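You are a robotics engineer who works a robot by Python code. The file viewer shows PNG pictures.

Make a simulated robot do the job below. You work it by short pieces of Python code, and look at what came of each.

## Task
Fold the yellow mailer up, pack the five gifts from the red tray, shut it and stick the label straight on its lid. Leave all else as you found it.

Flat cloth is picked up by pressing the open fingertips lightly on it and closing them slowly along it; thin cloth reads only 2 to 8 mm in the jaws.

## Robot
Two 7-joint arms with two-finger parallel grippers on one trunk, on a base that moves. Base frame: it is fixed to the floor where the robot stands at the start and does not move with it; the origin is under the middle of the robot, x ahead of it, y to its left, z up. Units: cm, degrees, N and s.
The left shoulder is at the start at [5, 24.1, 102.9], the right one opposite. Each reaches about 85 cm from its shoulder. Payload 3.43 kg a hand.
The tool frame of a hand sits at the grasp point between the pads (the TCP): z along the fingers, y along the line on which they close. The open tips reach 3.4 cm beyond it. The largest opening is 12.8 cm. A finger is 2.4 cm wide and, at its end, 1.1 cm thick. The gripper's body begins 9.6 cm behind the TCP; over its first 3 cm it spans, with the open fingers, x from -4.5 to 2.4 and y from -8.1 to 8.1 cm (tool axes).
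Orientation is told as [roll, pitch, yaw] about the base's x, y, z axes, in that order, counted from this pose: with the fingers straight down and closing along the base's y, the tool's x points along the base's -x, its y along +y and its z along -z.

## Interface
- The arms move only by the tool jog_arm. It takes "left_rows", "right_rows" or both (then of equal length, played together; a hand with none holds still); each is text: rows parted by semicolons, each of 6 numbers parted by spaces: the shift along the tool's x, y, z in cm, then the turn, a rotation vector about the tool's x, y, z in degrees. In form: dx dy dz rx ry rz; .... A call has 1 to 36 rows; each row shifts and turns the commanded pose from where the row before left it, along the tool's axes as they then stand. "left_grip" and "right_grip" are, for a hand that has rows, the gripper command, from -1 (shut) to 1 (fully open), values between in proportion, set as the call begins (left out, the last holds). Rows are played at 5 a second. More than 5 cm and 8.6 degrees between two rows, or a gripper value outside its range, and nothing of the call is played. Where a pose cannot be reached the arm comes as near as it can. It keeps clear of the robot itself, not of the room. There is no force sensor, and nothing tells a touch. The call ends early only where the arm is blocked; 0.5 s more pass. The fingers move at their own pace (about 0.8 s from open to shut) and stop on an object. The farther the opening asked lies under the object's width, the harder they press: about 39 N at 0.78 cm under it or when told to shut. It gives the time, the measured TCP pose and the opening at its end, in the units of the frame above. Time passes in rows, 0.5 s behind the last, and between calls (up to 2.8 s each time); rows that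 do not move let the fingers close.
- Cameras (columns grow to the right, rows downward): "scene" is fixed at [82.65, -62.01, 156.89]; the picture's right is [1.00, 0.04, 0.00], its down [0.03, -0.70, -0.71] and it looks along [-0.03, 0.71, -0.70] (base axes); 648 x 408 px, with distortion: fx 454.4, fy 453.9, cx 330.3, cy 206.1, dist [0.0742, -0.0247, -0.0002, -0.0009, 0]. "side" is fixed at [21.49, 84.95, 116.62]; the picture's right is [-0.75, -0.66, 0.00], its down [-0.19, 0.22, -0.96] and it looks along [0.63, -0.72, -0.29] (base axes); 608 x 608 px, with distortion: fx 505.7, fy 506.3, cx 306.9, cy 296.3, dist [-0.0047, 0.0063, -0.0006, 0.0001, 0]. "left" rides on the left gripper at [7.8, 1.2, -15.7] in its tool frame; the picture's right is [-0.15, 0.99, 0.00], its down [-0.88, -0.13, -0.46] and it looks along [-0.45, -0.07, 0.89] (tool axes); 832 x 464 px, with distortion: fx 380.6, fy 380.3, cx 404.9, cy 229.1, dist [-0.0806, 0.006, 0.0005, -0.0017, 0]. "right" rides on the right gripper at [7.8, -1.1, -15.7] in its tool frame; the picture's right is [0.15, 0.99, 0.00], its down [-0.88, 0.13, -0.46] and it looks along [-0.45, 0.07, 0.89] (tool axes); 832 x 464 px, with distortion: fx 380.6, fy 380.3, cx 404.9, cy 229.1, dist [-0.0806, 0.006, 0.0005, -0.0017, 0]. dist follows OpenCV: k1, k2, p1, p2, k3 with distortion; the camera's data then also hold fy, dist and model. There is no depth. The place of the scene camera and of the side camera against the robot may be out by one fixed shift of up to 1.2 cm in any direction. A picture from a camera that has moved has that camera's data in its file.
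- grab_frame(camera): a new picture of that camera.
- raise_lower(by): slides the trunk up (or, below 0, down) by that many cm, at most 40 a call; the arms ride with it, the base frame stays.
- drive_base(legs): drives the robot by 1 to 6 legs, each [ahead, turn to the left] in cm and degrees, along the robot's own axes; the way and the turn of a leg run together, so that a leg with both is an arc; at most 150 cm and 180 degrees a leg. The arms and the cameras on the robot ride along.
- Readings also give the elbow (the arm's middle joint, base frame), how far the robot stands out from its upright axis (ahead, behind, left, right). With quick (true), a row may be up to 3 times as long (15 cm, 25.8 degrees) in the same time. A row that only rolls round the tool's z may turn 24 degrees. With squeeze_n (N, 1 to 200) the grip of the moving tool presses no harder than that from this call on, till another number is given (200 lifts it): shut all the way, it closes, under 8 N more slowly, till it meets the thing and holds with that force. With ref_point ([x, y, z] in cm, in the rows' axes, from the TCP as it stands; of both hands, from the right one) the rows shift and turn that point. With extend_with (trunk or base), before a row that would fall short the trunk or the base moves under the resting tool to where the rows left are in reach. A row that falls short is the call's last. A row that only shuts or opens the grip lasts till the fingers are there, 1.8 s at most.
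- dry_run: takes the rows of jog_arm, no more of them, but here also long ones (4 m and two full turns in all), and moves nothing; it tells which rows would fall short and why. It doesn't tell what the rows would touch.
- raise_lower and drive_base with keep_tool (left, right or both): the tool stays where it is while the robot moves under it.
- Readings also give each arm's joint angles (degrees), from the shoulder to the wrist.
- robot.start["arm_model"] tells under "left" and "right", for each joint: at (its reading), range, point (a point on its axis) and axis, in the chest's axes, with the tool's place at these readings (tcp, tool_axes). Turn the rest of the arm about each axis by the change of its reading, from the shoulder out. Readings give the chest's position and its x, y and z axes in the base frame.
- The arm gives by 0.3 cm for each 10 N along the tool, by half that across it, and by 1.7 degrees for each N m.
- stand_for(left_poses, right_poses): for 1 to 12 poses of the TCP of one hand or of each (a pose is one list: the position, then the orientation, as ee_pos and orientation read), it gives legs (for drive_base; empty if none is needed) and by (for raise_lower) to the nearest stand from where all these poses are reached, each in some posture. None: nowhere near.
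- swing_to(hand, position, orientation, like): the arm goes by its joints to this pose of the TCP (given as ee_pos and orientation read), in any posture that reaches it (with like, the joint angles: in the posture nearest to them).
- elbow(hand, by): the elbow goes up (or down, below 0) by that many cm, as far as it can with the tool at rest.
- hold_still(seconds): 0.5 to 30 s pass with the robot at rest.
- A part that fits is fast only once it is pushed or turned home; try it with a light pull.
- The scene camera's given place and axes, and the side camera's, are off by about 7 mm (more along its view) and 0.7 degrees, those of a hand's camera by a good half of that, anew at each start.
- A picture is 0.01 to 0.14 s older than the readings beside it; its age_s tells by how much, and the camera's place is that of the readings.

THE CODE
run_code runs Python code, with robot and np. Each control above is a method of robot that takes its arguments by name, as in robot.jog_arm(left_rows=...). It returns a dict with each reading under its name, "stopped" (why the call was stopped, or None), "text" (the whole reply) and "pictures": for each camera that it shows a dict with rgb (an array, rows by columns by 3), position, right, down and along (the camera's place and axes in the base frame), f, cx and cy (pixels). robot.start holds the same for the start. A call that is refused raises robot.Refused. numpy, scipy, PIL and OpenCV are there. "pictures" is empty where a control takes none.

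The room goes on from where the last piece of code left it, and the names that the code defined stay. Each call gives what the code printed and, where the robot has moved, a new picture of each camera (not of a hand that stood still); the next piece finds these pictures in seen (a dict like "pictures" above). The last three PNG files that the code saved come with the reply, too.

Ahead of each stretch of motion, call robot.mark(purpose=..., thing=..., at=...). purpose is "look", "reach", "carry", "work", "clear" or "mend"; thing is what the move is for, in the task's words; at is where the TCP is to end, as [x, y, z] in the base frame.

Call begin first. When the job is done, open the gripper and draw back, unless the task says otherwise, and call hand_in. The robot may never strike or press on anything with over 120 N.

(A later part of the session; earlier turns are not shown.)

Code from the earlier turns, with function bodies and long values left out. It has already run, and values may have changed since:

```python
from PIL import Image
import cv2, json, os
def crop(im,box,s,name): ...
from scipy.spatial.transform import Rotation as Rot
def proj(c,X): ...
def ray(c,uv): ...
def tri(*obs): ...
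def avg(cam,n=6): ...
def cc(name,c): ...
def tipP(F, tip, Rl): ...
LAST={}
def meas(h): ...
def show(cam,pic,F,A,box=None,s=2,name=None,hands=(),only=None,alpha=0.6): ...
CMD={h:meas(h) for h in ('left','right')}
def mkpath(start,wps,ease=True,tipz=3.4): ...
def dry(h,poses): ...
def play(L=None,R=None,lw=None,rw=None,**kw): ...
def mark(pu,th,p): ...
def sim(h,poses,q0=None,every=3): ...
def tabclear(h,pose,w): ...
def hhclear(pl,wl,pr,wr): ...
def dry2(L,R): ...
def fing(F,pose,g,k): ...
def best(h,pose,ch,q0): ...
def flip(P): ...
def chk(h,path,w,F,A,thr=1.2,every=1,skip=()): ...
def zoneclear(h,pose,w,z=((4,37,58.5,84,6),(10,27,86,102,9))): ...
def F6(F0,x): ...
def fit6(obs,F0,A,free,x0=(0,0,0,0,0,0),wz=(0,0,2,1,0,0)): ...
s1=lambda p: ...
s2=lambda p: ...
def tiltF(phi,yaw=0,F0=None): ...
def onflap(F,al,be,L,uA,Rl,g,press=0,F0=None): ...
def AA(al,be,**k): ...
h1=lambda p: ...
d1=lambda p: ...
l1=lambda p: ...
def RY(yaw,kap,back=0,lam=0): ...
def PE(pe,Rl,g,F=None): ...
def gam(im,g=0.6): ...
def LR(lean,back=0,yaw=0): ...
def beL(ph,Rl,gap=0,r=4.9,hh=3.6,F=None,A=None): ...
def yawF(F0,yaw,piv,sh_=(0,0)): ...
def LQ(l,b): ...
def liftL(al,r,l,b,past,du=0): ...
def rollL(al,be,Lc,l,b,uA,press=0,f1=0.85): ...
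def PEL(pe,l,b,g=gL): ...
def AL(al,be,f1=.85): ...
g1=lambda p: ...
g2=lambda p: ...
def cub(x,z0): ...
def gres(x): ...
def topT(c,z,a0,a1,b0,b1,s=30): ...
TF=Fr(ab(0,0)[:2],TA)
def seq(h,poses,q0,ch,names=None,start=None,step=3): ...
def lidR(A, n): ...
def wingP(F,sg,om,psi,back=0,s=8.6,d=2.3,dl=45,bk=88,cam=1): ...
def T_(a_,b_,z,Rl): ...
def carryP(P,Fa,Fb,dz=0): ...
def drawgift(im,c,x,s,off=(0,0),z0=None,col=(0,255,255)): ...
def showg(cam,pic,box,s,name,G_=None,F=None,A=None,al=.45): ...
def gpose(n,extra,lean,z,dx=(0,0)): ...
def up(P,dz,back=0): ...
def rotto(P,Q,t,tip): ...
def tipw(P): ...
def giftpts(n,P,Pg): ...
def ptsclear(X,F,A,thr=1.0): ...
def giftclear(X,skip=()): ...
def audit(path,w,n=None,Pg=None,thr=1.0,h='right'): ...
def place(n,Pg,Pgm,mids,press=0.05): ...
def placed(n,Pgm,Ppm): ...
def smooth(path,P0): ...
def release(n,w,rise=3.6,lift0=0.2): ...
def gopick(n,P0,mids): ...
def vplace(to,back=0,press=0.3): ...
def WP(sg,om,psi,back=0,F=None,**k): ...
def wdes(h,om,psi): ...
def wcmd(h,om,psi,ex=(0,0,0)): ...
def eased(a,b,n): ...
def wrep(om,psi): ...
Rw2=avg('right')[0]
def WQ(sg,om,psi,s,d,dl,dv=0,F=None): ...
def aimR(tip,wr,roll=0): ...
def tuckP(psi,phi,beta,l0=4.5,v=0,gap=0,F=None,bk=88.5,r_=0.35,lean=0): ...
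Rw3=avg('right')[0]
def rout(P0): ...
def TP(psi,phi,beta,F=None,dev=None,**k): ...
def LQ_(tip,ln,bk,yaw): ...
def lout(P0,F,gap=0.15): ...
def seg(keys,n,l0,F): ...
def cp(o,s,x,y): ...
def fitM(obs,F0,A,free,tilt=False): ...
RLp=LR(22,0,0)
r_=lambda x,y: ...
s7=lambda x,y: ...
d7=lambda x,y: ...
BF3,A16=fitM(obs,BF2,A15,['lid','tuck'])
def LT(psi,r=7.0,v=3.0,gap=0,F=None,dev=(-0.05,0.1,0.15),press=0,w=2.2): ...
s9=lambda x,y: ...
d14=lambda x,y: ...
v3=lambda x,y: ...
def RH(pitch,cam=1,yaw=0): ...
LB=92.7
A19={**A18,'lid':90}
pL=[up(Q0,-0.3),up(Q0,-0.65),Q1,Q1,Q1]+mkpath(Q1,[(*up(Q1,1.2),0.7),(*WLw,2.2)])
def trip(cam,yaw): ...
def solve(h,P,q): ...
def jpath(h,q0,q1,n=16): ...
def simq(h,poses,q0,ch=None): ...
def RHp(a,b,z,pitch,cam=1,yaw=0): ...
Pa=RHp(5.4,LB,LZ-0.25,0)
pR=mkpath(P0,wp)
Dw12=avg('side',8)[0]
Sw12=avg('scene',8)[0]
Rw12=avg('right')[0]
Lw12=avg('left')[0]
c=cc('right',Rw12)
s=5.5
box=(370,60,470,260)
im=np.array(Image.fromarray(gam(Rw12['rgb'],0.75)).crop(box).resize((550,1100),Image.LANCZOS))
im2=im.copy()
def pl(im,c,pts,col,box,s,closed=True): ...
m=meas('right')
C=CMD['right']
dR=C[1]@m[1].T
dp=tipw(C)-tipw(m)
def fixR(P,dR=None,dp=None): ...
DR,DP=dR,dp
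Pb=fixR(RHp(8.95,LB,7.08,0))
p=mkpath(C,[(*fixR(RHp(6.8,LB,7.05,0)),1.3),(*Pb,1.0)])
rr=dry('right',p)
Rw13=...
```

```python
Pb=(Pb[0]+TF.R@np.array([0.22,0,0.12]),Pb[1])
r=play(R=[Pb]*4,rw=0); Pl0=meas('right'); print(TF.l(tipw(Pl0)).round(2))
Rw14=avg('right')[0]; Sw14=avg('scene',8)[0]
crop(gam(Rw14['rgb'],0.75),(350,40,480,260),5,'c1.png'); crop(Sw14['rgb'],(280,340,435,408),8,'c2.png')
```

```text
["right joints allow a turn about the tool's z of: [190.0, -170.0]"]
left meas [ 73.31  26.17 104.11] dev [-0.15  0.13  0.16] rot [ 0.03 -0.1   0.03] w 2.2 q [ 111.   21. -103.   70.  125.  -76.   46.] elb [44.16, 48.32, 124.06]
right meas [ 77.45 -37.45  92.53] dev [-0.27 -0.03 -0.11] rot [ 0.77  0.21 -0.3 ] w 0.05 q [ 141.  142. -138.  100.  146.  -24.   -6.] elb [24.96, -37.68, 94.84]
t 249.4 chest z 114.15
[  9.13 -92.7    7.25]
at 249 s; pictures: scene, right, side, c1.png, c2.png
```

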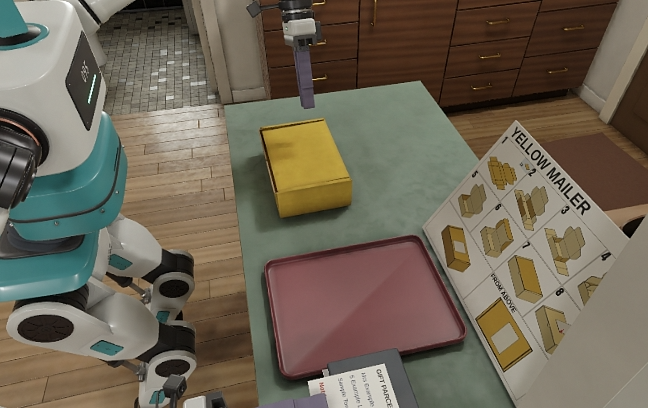

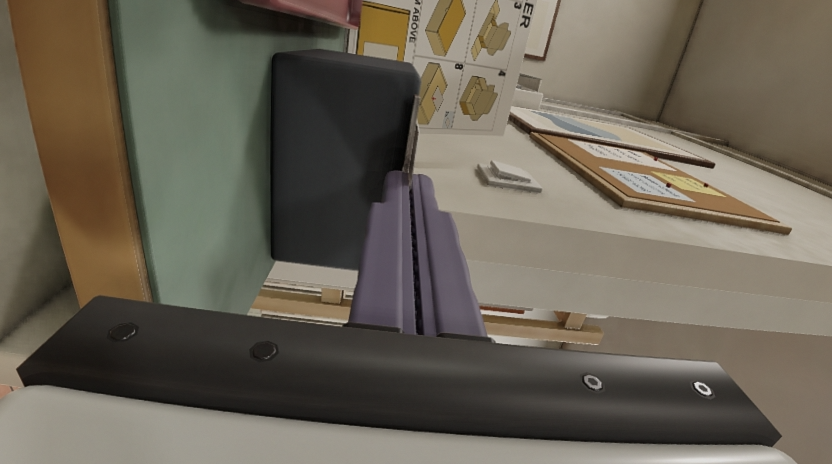

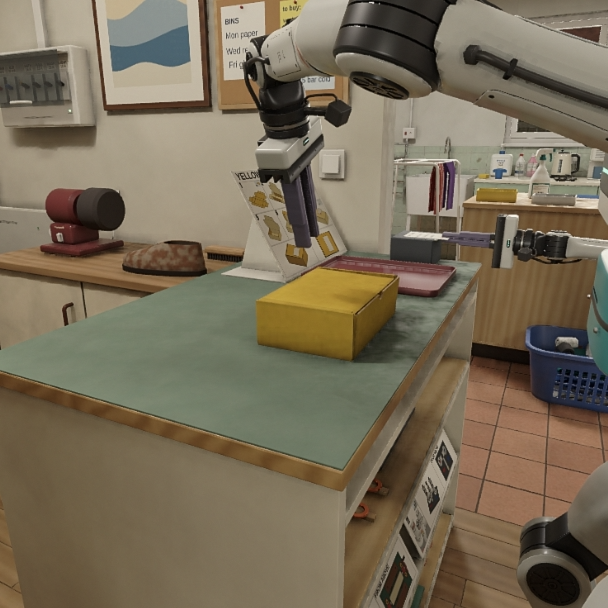

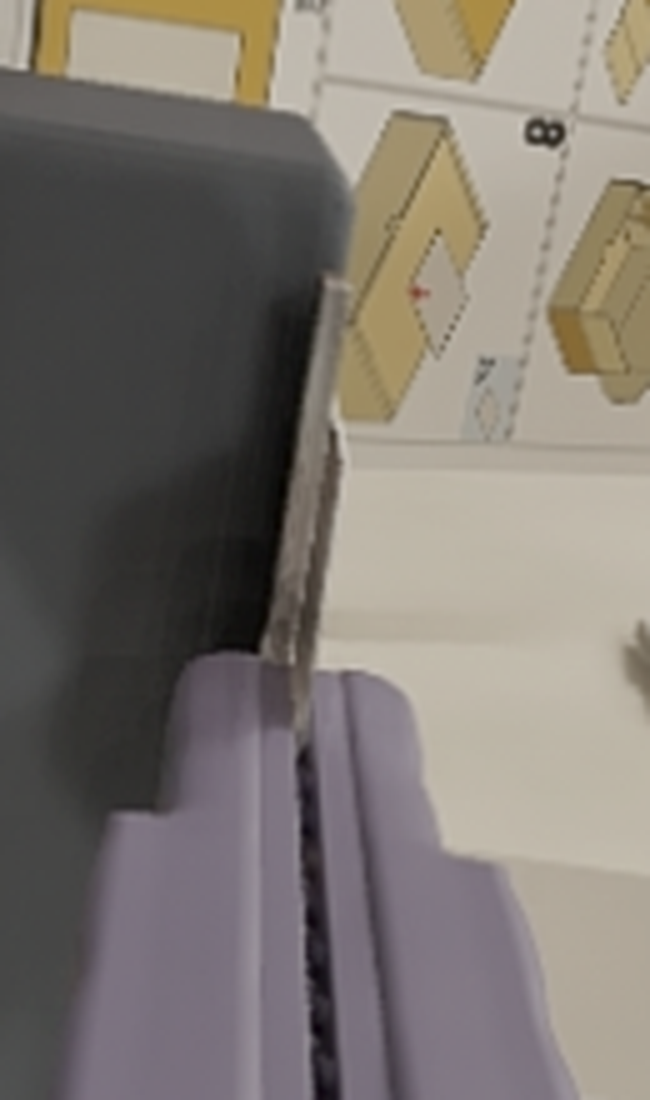

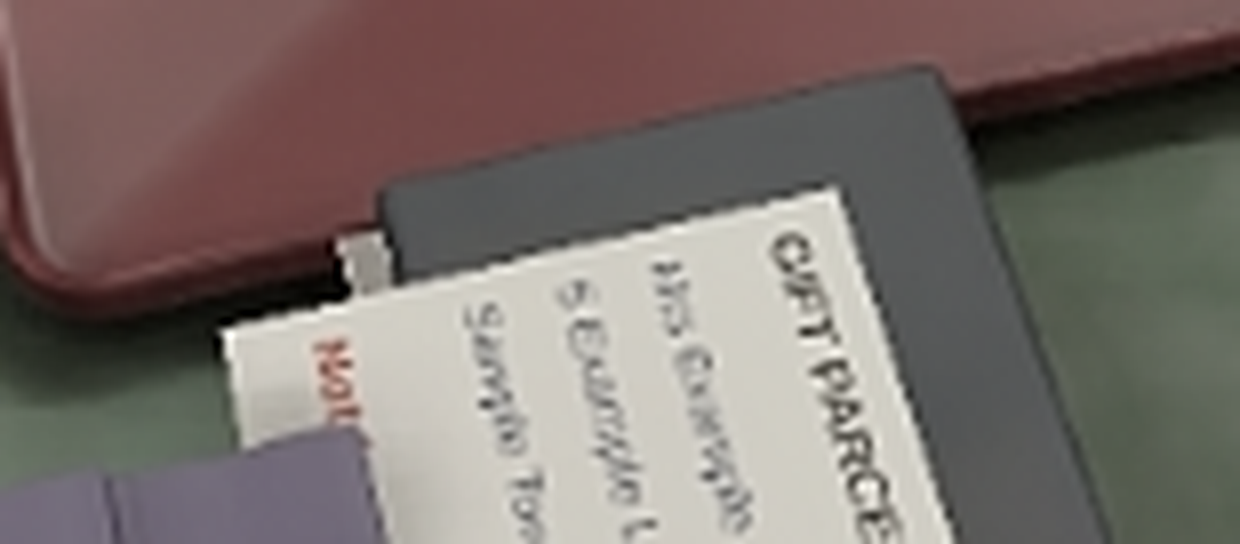

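```python
C=CMD['right']; p=[(C[0]+TF.R@np.array([0.03*i,0,z]),C[1]) for i,z in enumerate((0.25,0.6,1.0,1.4))]
mark('work','label',p[-1][0]); r=play(R=p); print(TF.l(tipw(meas('right'))).round(2))
Rw15=avg('right')[0]; Sw15=avg('scene',8)[0]; Dw15=avg('side',8)[0]
crop(gam(Rw15['rgb'],0.75),(330,40,480,260),5,'c1.png'); crop(Sw15['rgb'],(280,340,435,408),8,'c2.png'); crop(Dw15['rgb'],(385,210,535,280),8,'c3.png')
```

```text
["right joints allow a turn about the tool's z of: [190.0, -180.0]"]
left meas [ 73.34  26.17 104.1 ] dev [-0.12  0.13  0.15] rot [ 0.1   0.03 -0.07] w 2.2 q [ 111.   21. -103.   70.  125.  -76.   46.] elb [44.16, 48.32, 124.06]
right meas [ 77.67 -37.52  93.9 ] dev [-0.14 -0.12 -0.14] rot [ 0.69  0.5  -0.4 ] w 0.05 q [ 140.  140. -137.  102.  146.  -23.   -4.] elb [25.28, -38.77, 95.81]
t 250.6 chest z 114.14
[  9.32 -92.83   8.6 ]
at 251 s; pictures: scene, right, side, c1.png, c2.png, c3.png
```

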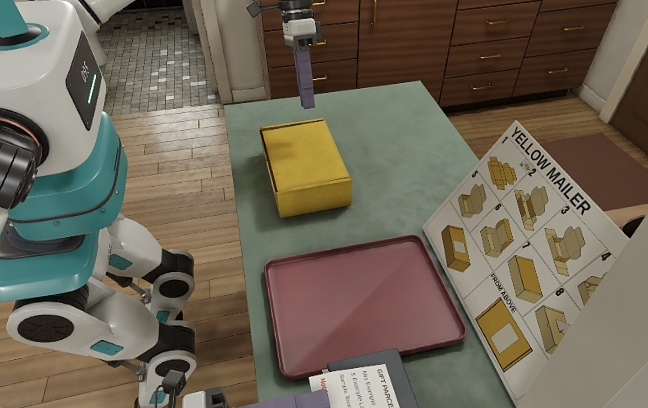

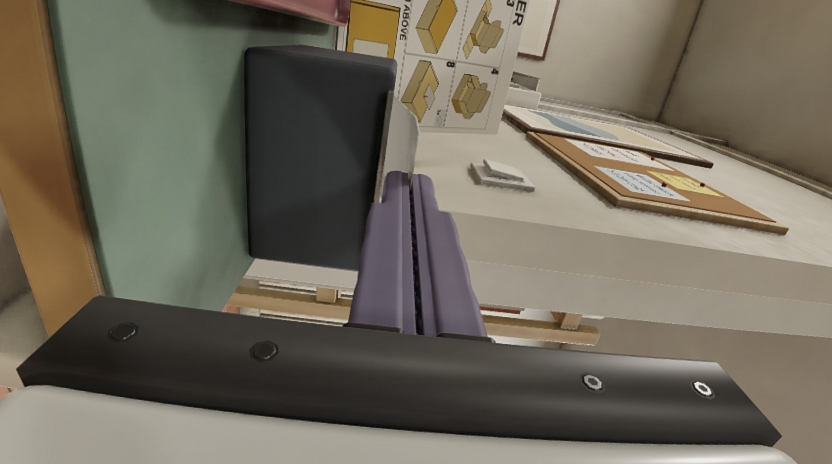

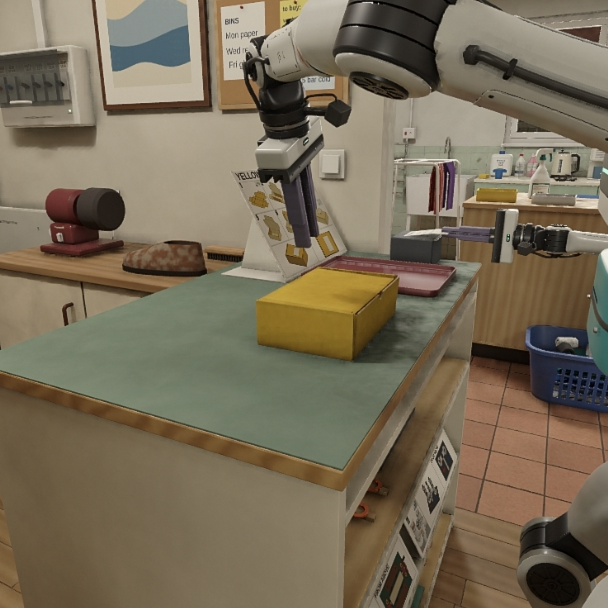

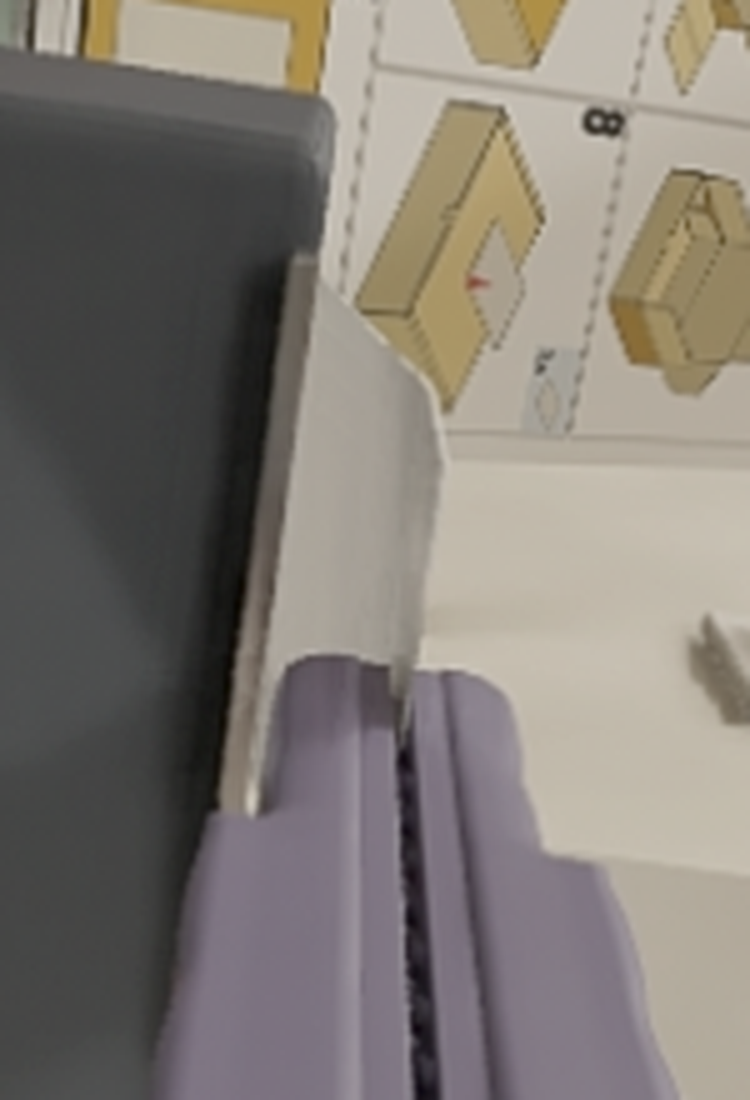

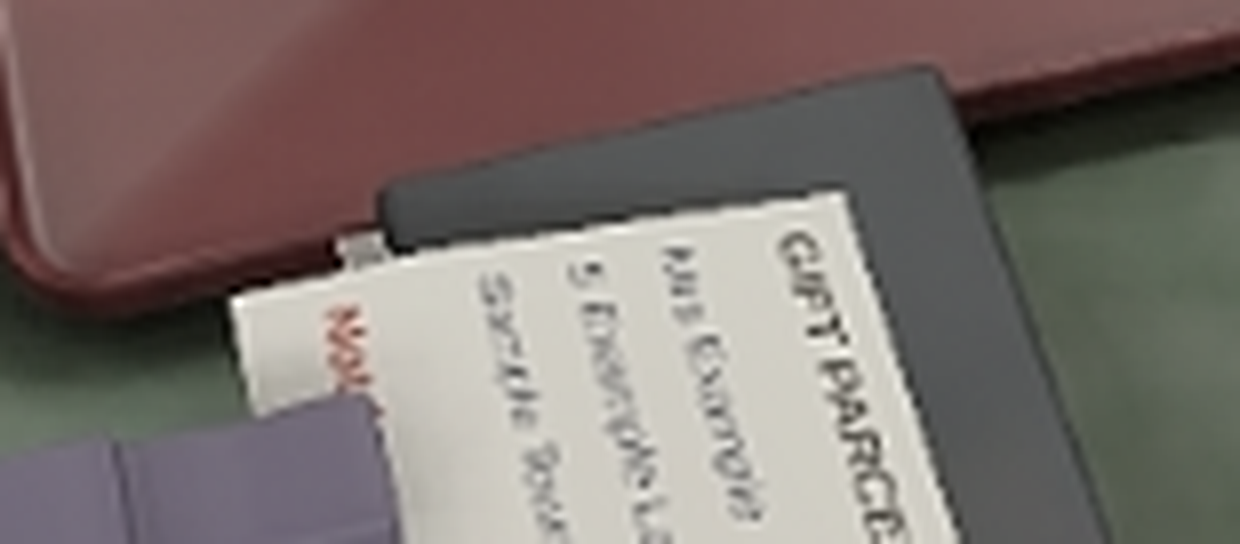

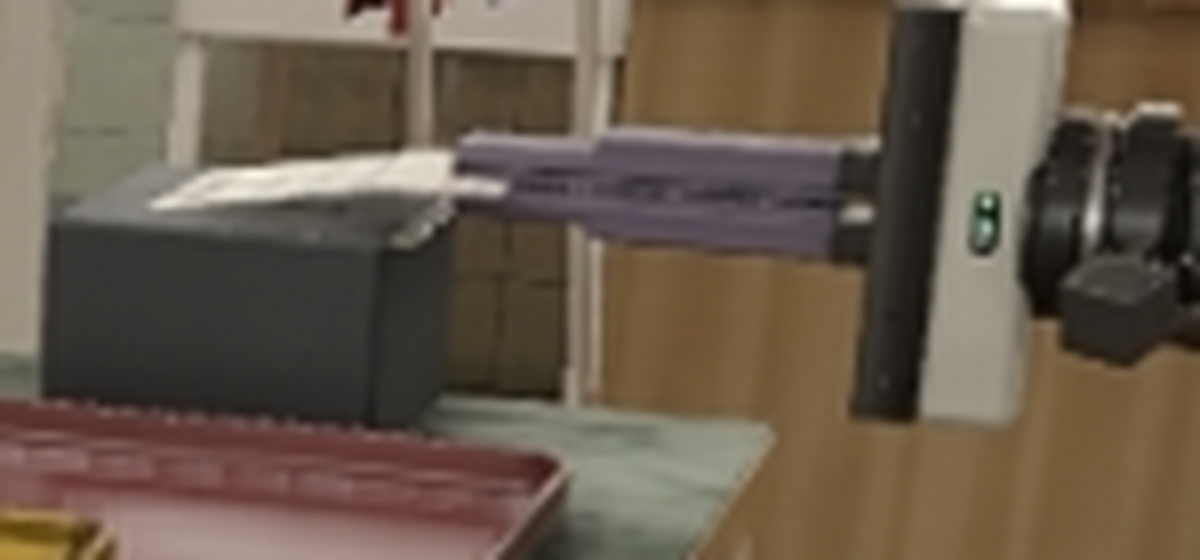

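```python
def rect(im,quad,W,H,pad=40):
    M=cv2.getPerspectiveTransform(np.float32(quad),np.float32([[pad,pad],[pad+W,pad],[pad+W,pad+H],[pad,pad+H]])); return cv2.warpPerspective(im,M,(W+2*pad,H+2*pad),flags=cv2.INTER_CUBIC)
a=np.array(Image.fromarray(Rw2['rgb']).crop((0,140,310,330)).rotate(180).resize((1240,760),Image.LANCZOS))
Image.fromarray(gam(a,0.8)).save('c1.png')
a=np.array(Image.fromarray(Rw3['rgb']).crop((0,55,330,265)).rotate(180).resize((1320,840),Image.LANCZOS))
Image.fromarray(gam(a,0.8)).save('c2.png')
a=np.array(Image.fromarray(Rw13['rgb']).crop((350,0,530,140)).rotate(90,expand=True).resize((840,1080),Image.LANCZOS))
Image.fromarray(gam(a,0.8)).save('c3.png')
```

```text
at 251 s; pictures: c1.png, c2.png, c3.png
```

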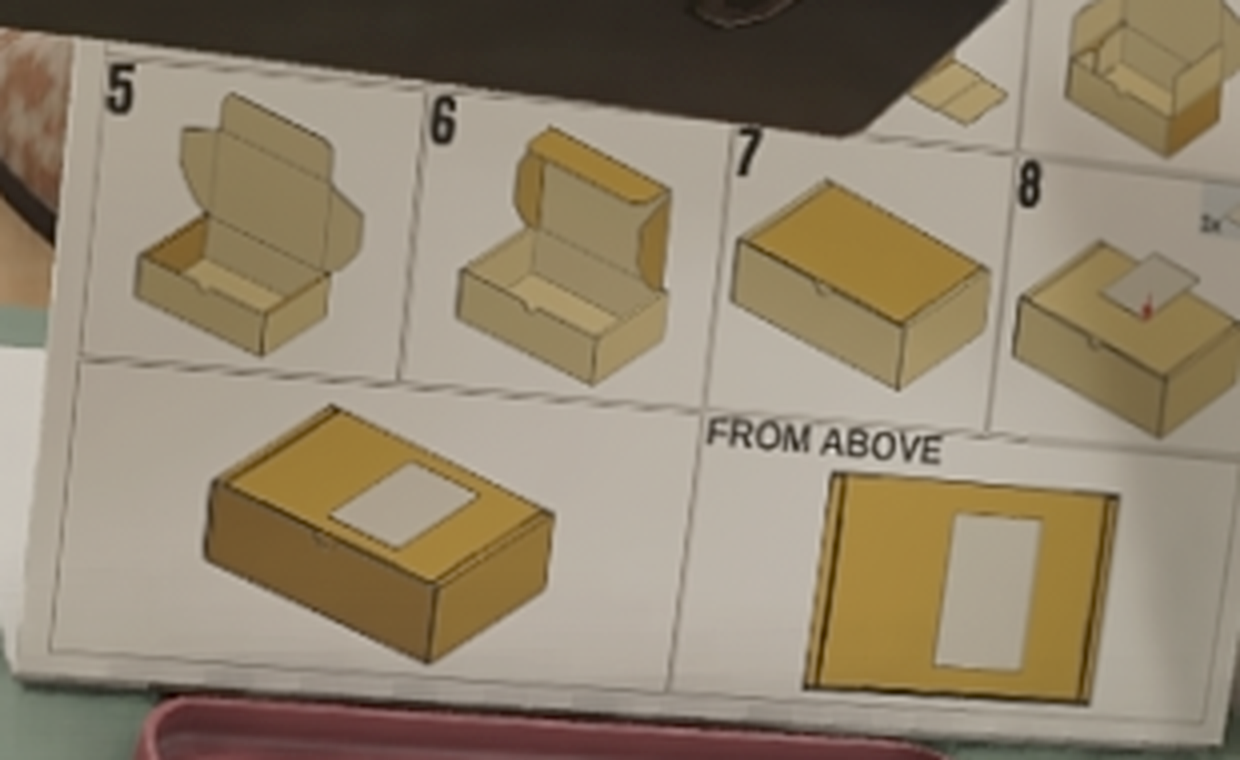

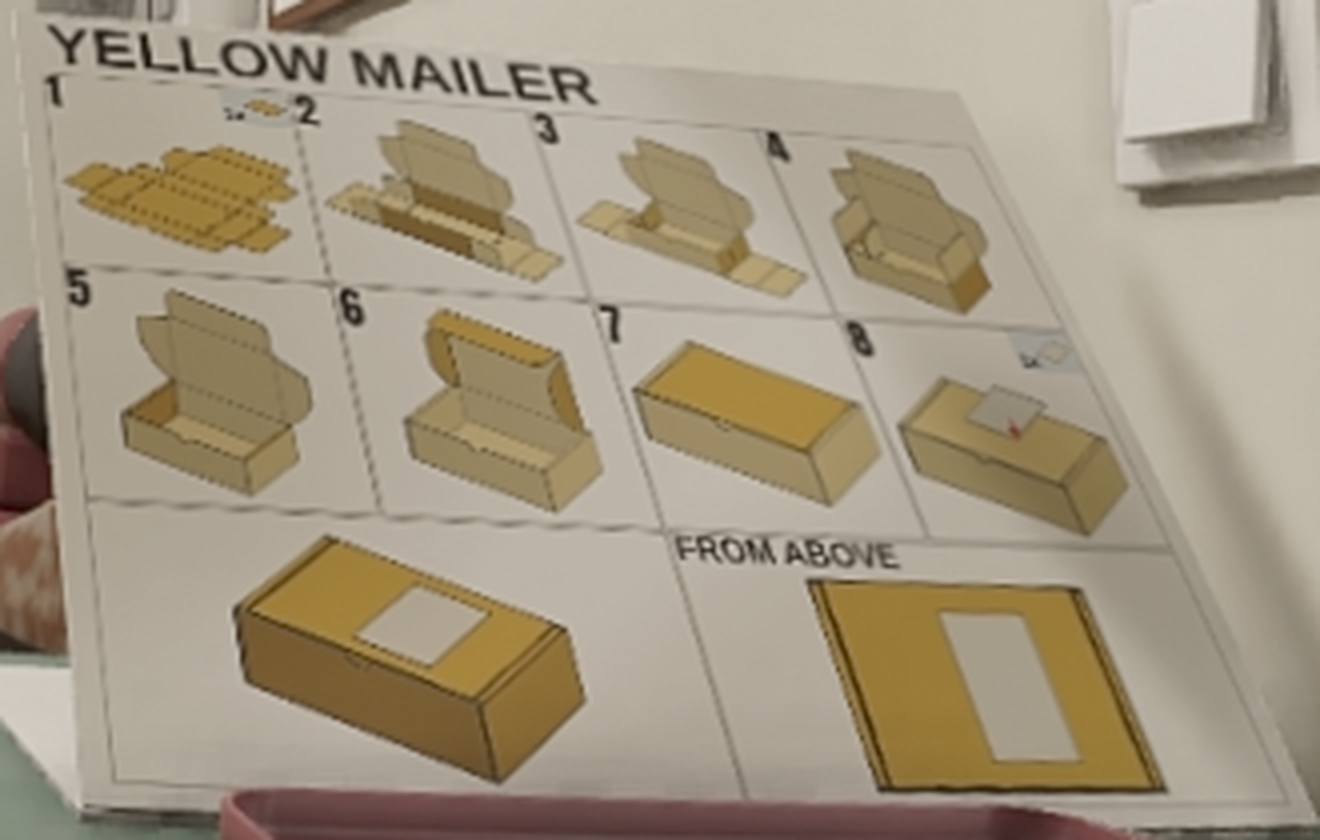

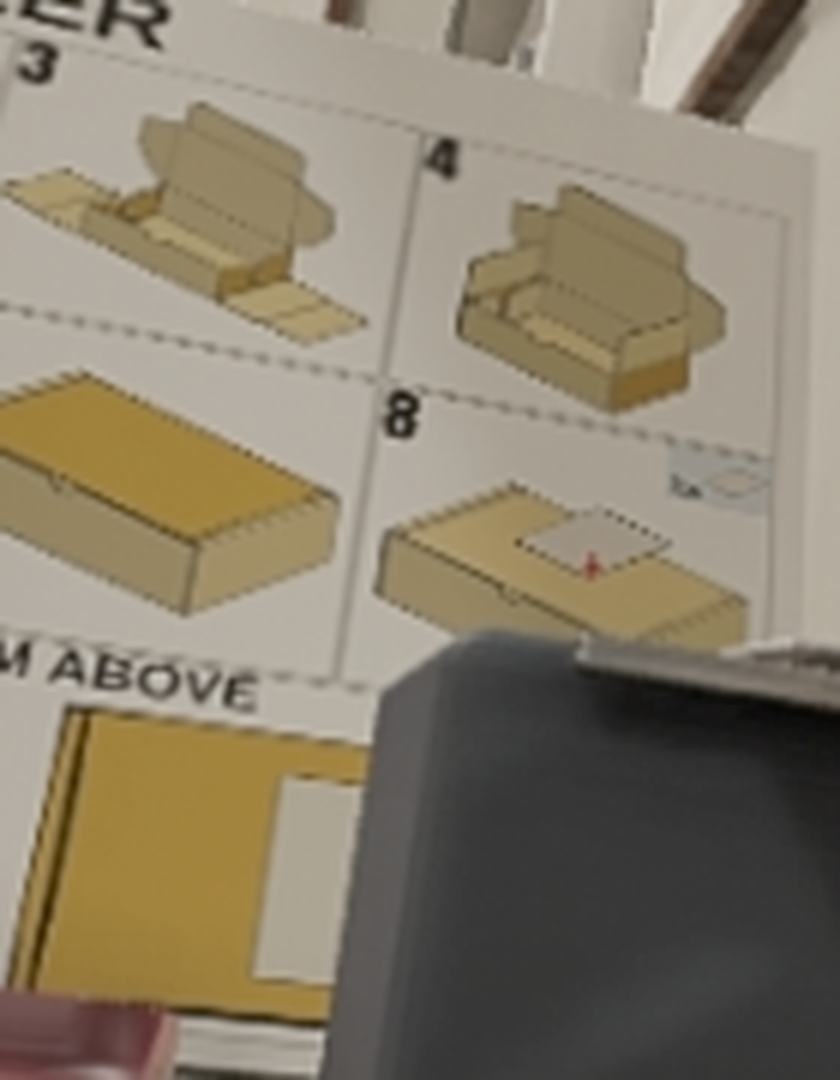

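```python
LV=-2.2
def RB(u,v,z,pitch,F=None,yaw=0): return tipP(F or BF3,[u,v,z],RH(pitch,1,yaw))
C=CMD['right']; t0=TF.l(tipw(C)); Ph=RB(-3.7,LV,12.3,4); print(TF.l(tipw(Ph)).round(1))
wp=[(*rotto(C,C,0,TF.w(t0+[0.2,0.3,2.6])),1.5),(*RHp(11.5,86,12.8,0),2.8),(*RHp(16,70,13,2),3.6),(*RHp(16,52,13,3),3.6),(*rotto(Ph,Ph,0,BF3.w([-3.0,LV-3,12.6])),3.2),(*Ph,1.6)]
pR=mkpath(C,wp); print(len(pR)); Q,E=simq('right',pR,LAST['right_joint angles']); print(Q[::3].round(),E.max())
def LD(u,v,z,Rl=None,dev=(-0.1,0.12,0.15),w=2.2):
    Rl=RLp if Rl is None else Rl; P=tipP(BF3,np.array([u,v,z])-Rl@np.array([0,w/2+0.95,0]),Rl); return (P[0]-np.array(dev),P[1])
Lh=LD(4.5,LV,14.2); pL=[CMD['left']]*12+mkpath(CMD['left'],[(*Lh,1.2)]); print(len(pL),BF3.l(tipw(Lh)).round(1)); sim('left',pL[12:]+[LD(4.5,LV,7)],every=4)
print(min(hhclear(pL[min(i,len(pL)-1)],2.2,P,0.05)[0] for i,P in enumerate(pR)),[tabclear('right',P,0.05)[0] for P in pR]); chk('right',pR,0.05,BF3,A19,2.5)
dry2(pL+[Lh]*(len(pR)-len(pL))+[Lh,LD(4.5,LV,7)],pR+[RB(-3.8,LV,8.6,10),RB(-3.8,LV,8.6,10),RB(-8,LV,9.6,10)])
```

```text
[ 12.9 -38.6  12.3]
21
[[ 139.  139. -136.  102.  146.  -22.   -3.]
 [ 134.  136. -137.  113.  146.  -10.    2.]
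 [ 119.  116. -144.  127.  121.   24.   34.]
 [ 106.   87. -144.  135.  137.   58.   30.]
 [  97.   58. -138.  140.  150.   87.   29.]
 [  89.   36. -126.  137.  161.  105.   25.]
 [  75.   22. -111.  131.  160.  112.   12.]] 0.017363921417334054
21 [ 4.6 -4.2 14.8]
0 [ 110.   20. -103.   68.  125.  -76.   46.] elb [33. 33. 10.] wr [55. 12. 12.] 0.0 0.0
4 [ 109.   12. -102.   60.  125.  -76.   46.] elb [34. 29.  9.] wr [56.  8. 11.] 0.0 0.0
8 [ 107.    4. -102.   51.  125.  -77.   45.] elb [35. 24.  9.] wr [57.  4. 11.] 0.0 0.0
9 [ 101.    5. -105.   55.  122.  -69.   45.] elb [36. 25.  6.] wr [57.  4.  4.] 0.0 0.0
6.0 [4.8, 5.8, 6.3, 6.5, 6.9, 6.9, 7.0, 7.2, 7.3, 7.4, 7.4, 7.5, 7.5, 7.6, 7.6, 7.6, 7.5, 7.5, 7.4, 7.2, 7.2]
every row is in reach
at 251 s; pictures: scene, side
```

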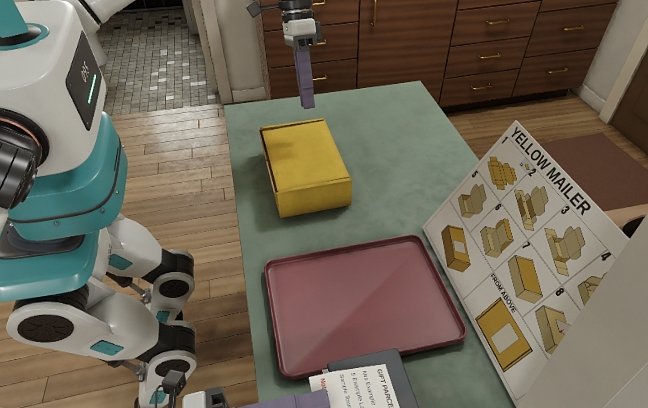

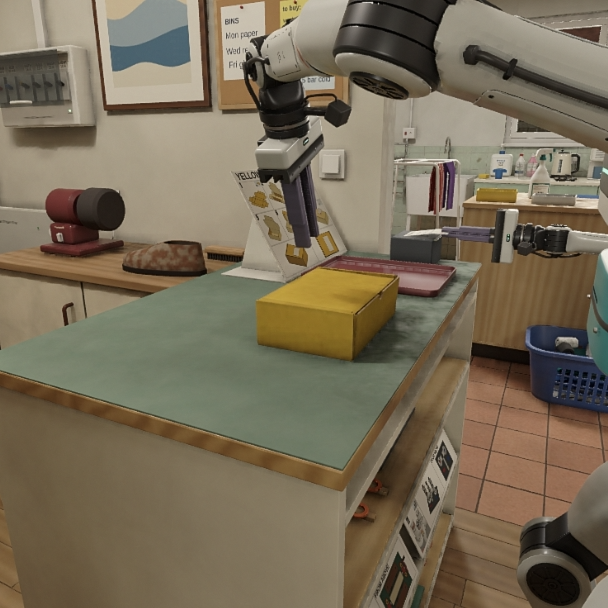

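```python
mark('carry','label',Ph[0]); r=play(R=pR[:10]); print(TF.l(tipw(meas('right'))).round(2))
Rw16=avg('right')[0]; Sw16=avg('scene',8)[0]; Dw16=avg('side',8)[0]
crop(gam(Rw16['rgb'],0.75),(320,60,470,240),6,'c1.png'); crop(Sw16['rgb'],(270,190,420,310),8,'c2.png'); crop(Dw16['rgb'],(350,195,500,285),8,'c3.png')
```

```text
["right joints allow a turn about the tool's z of: [140.0, -200.0]"]
left meas [ 73.33  26.15 104.12] dev [-0.13  0.11  0.17] rot [ 0.15 -0.16 -0.07] w 2.2 q [ 111.   21. -103.   69.  125.  -76.   46.] elb [44.12, 48.08, 124.23]
right meas [ 77.85 -13.07  98.44] dev [ 0.14 -0.23  0.02] rot [ 0.95  0.31 -0.2 ] w 0.05 q [ 111.   87. -148.  135.  137.   58.   31.] elb [44.29, -44.12, 113.51]
t 253.3 chest z 113.99
[ 16.07 -69.34  13.02]
at 253 s; pictures: scene, right, side, c1.png, c2.png, c3.png
```

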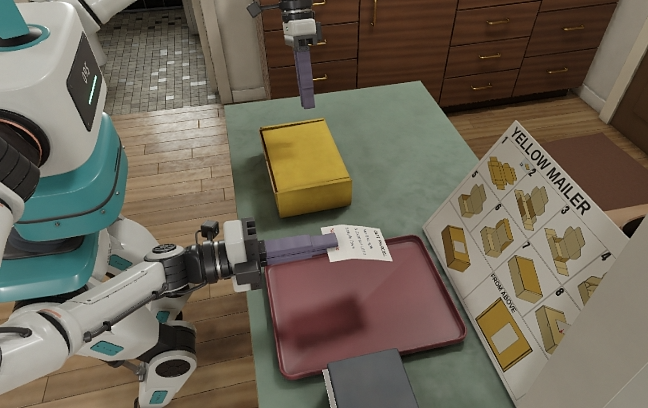

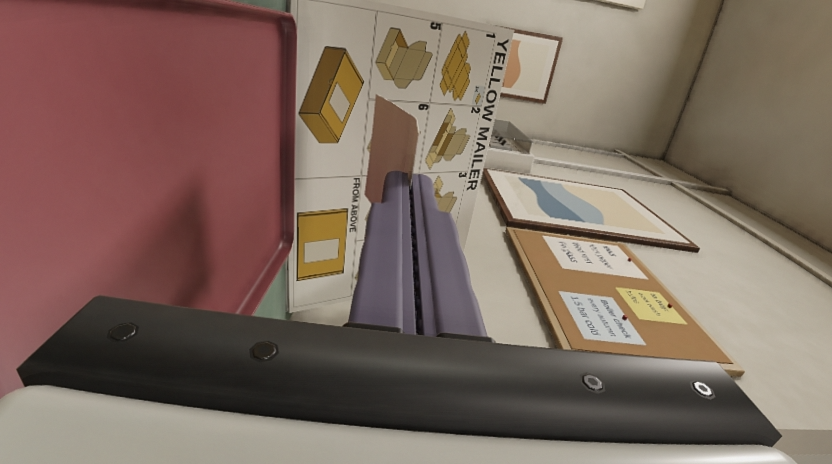

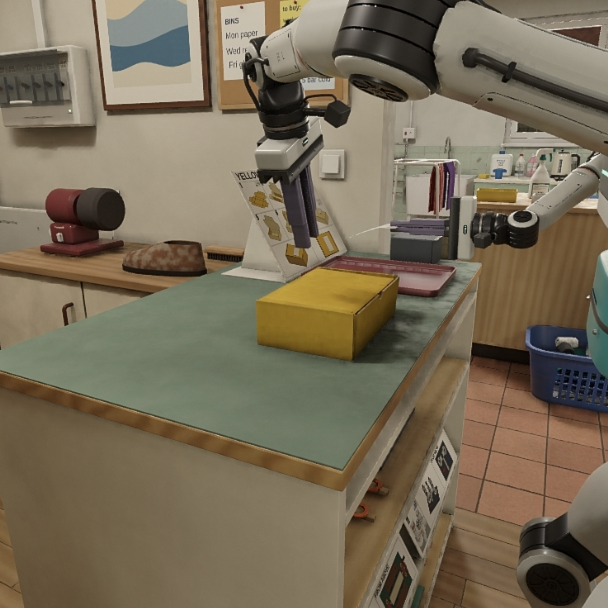

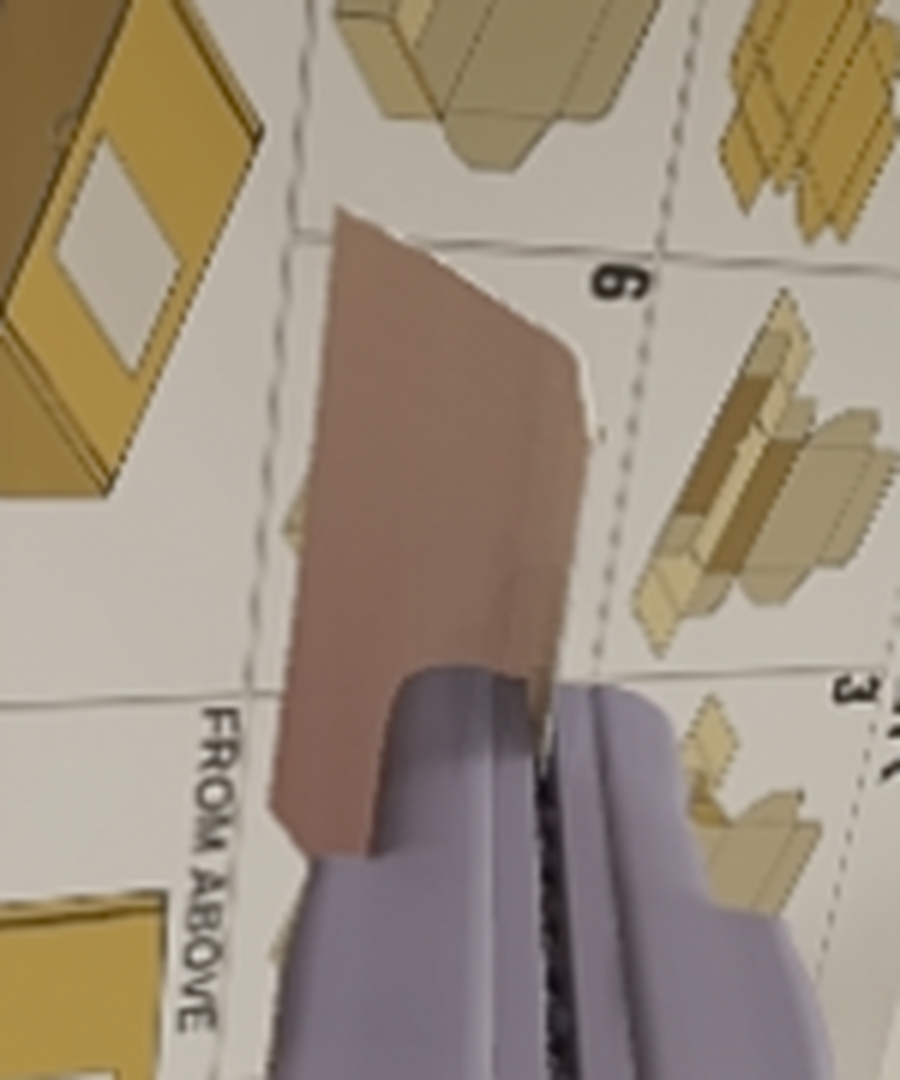

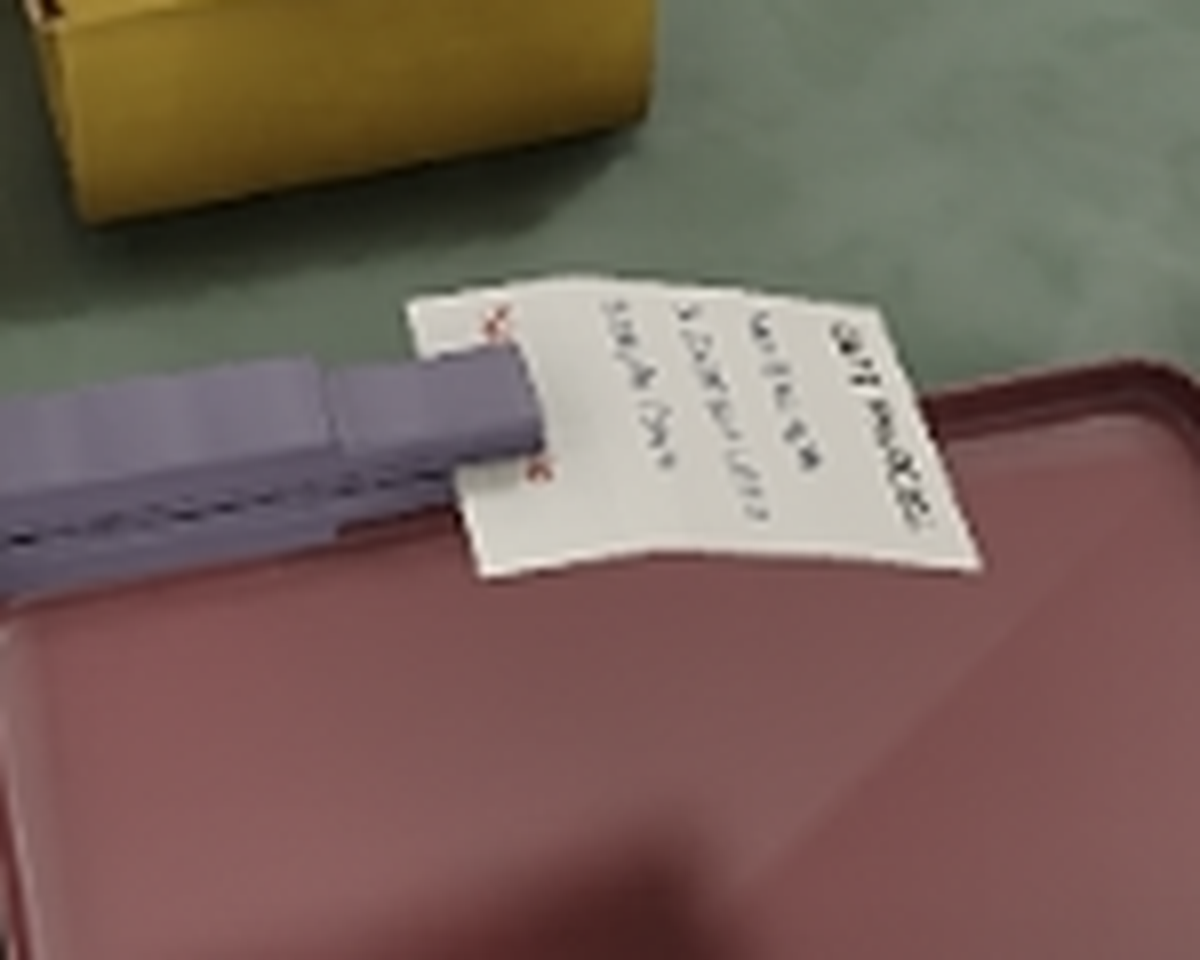

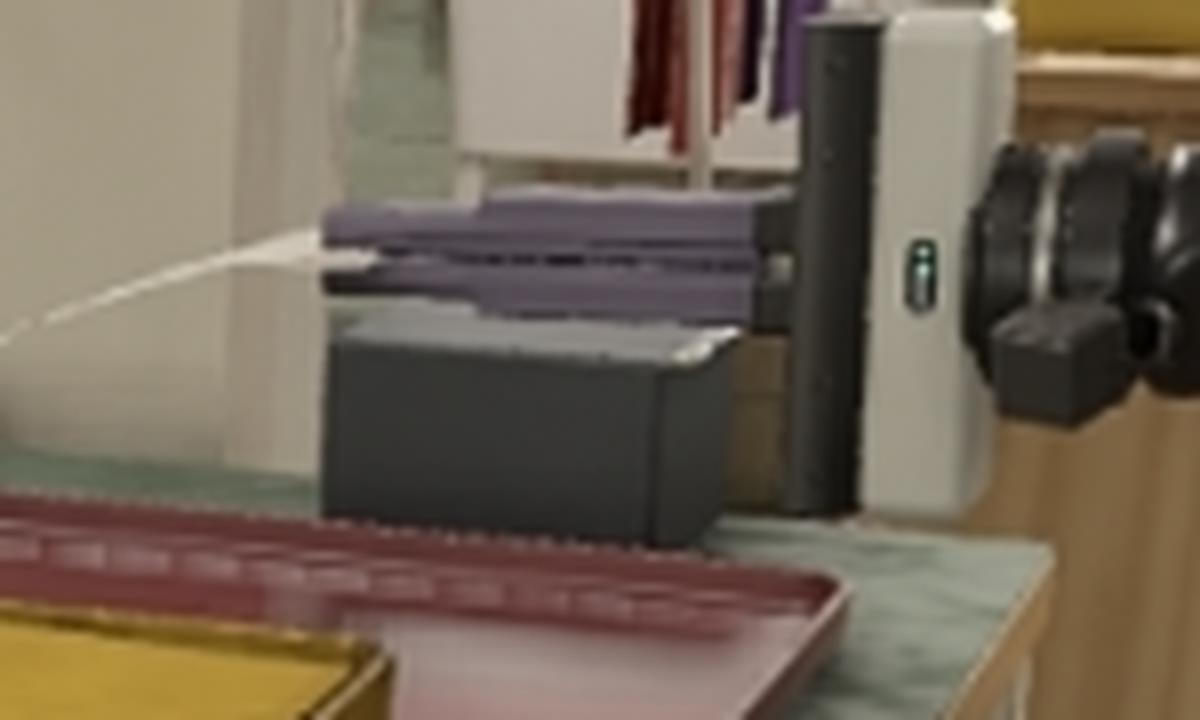

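```python
S=cc('scene',Sw16); Rr=cc('right',Rw16); s8=lambda x,y:cp((270,190),8,x,y); r6=lambda x,y:cp((320,60),6,x,y); m=meas('right')
def inhand(X,m): y=m[1].T@(X-tipw(m)); return np.array([y[2],y[0],y[1]])  # ahead, left, up
for n,a_,b_ in (('far-left',s8(880,308),r6(337,206)),('far-right',s8(983,570),r6(270,808)),('near-left',s8(406,300),r6(592,445)),('kink-left',s8(575,277),r6(568,350))):
    X,e=tri((S,a_),(Rr,b_)); print(n,inhand(X,m).round(2),TF.l(X).round(2),round(e,2))
def onplane(c,uv,p0,n):
    d=ray(c,uv); return c['position']+d*((p0-c['position'])@n)/(d@n)
for n,a_ in (('near-left',s8(406,300)),('near-right',s8(481,578))):
    print(n,inhand(onplane(S,a_,tipw(m),m[1][:,1]),m).round(2))
```

```text
far-left [ 9.28  3.53 -2.43] [ 25.27 -65.8   10.31] 0.07
far-right [ 9.18 -4.07 -2.42] [ 25.14 -73.39  10.19] 0.05
near-left [-1.72  3.59  0.11] [ 14.37 -65.74  13.25] 0.04
kink-left [2.04 3.58 0.06] [ 18.13 -65.77  13.06] 0.05
near-left [-1.69  3.74  0.  ]
near-right [-1.79 -3.97 -0.  ]
at 253 s; pictures: none, as the robot has not moved
```

```python
m=meas('right'); C=CMD['right']; DR=Rot.from_rotvec(-np.array([0.9,0.35,-0.25]),degrees=True).as_matrix(); DP=-np.array([0.14,-0.15,0.15])
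Ph=fixR(RB(-3.2,LV+0.22,11.6,4,yaw=0.3))
wp=[(*RHp(16,52,13,3),3.6),(*rotto(Ph,Ph,0,BF3.w([-2.9,LV-4,12.6])),3.2),(*Ph,1.6)]
pR=mkpath(C,wp); Lh=LD(3.9,LV,13.4); pL=[CMD['left']]*3+mkpath(CMD['left'],[(*Lh,1.3)]); print(len(pL),len(pR))
if dry2(pL,pR):
    mark('carry','label',Ph[0]); r=play(L=pL,R=pR); print(BF3.l(tipw(meas('right'))).round(2))
    Rw17=avg('right')[0]; Sw17=avg('scene',8)[0]; Dw17=avg('side',8)[0]; Lw17=avg('left')[0]
    crop(Lw17['rgb'],(230,0,650,260),3.2,'c1.png'); crop(Sw17['rgb'],(245,90,365,225),8,'c2.png'); crop(Dw17['rgb'],(250,225,430,330),7,'c3.png')
```

```text
11 12
every row is in reach
["left joints allow a turn about the tool's z of: [220.0, -140.0]", "right joints allow a turn about the tool's z of: [190.0, -180.0]"]
left meas [ 77.25  18.23 102.67] dev [-0.15  0.13  0.2 ] rot [-0.   -0.   -0.07] w 2.2 q [ 108.    6. -102.   54.  125.  -76.   47.] elb [47.95, 40.5, 123.02]
right meas [66.91 15.99 97.35] dev [ 0.03 -0.12  0.37] rot [ 0.86  0.13 -0.51] w 0.05 q [ 51.  21. -91. 128. 143. 103.  -9.] elb [57.72, -17.69, 95.05]
t 256.1 chest z 113.97
[-3.3  -1.94 11.82]
at 256 s; pictures: scene, right, left, side, c1.png, c2.png, c3.png
```

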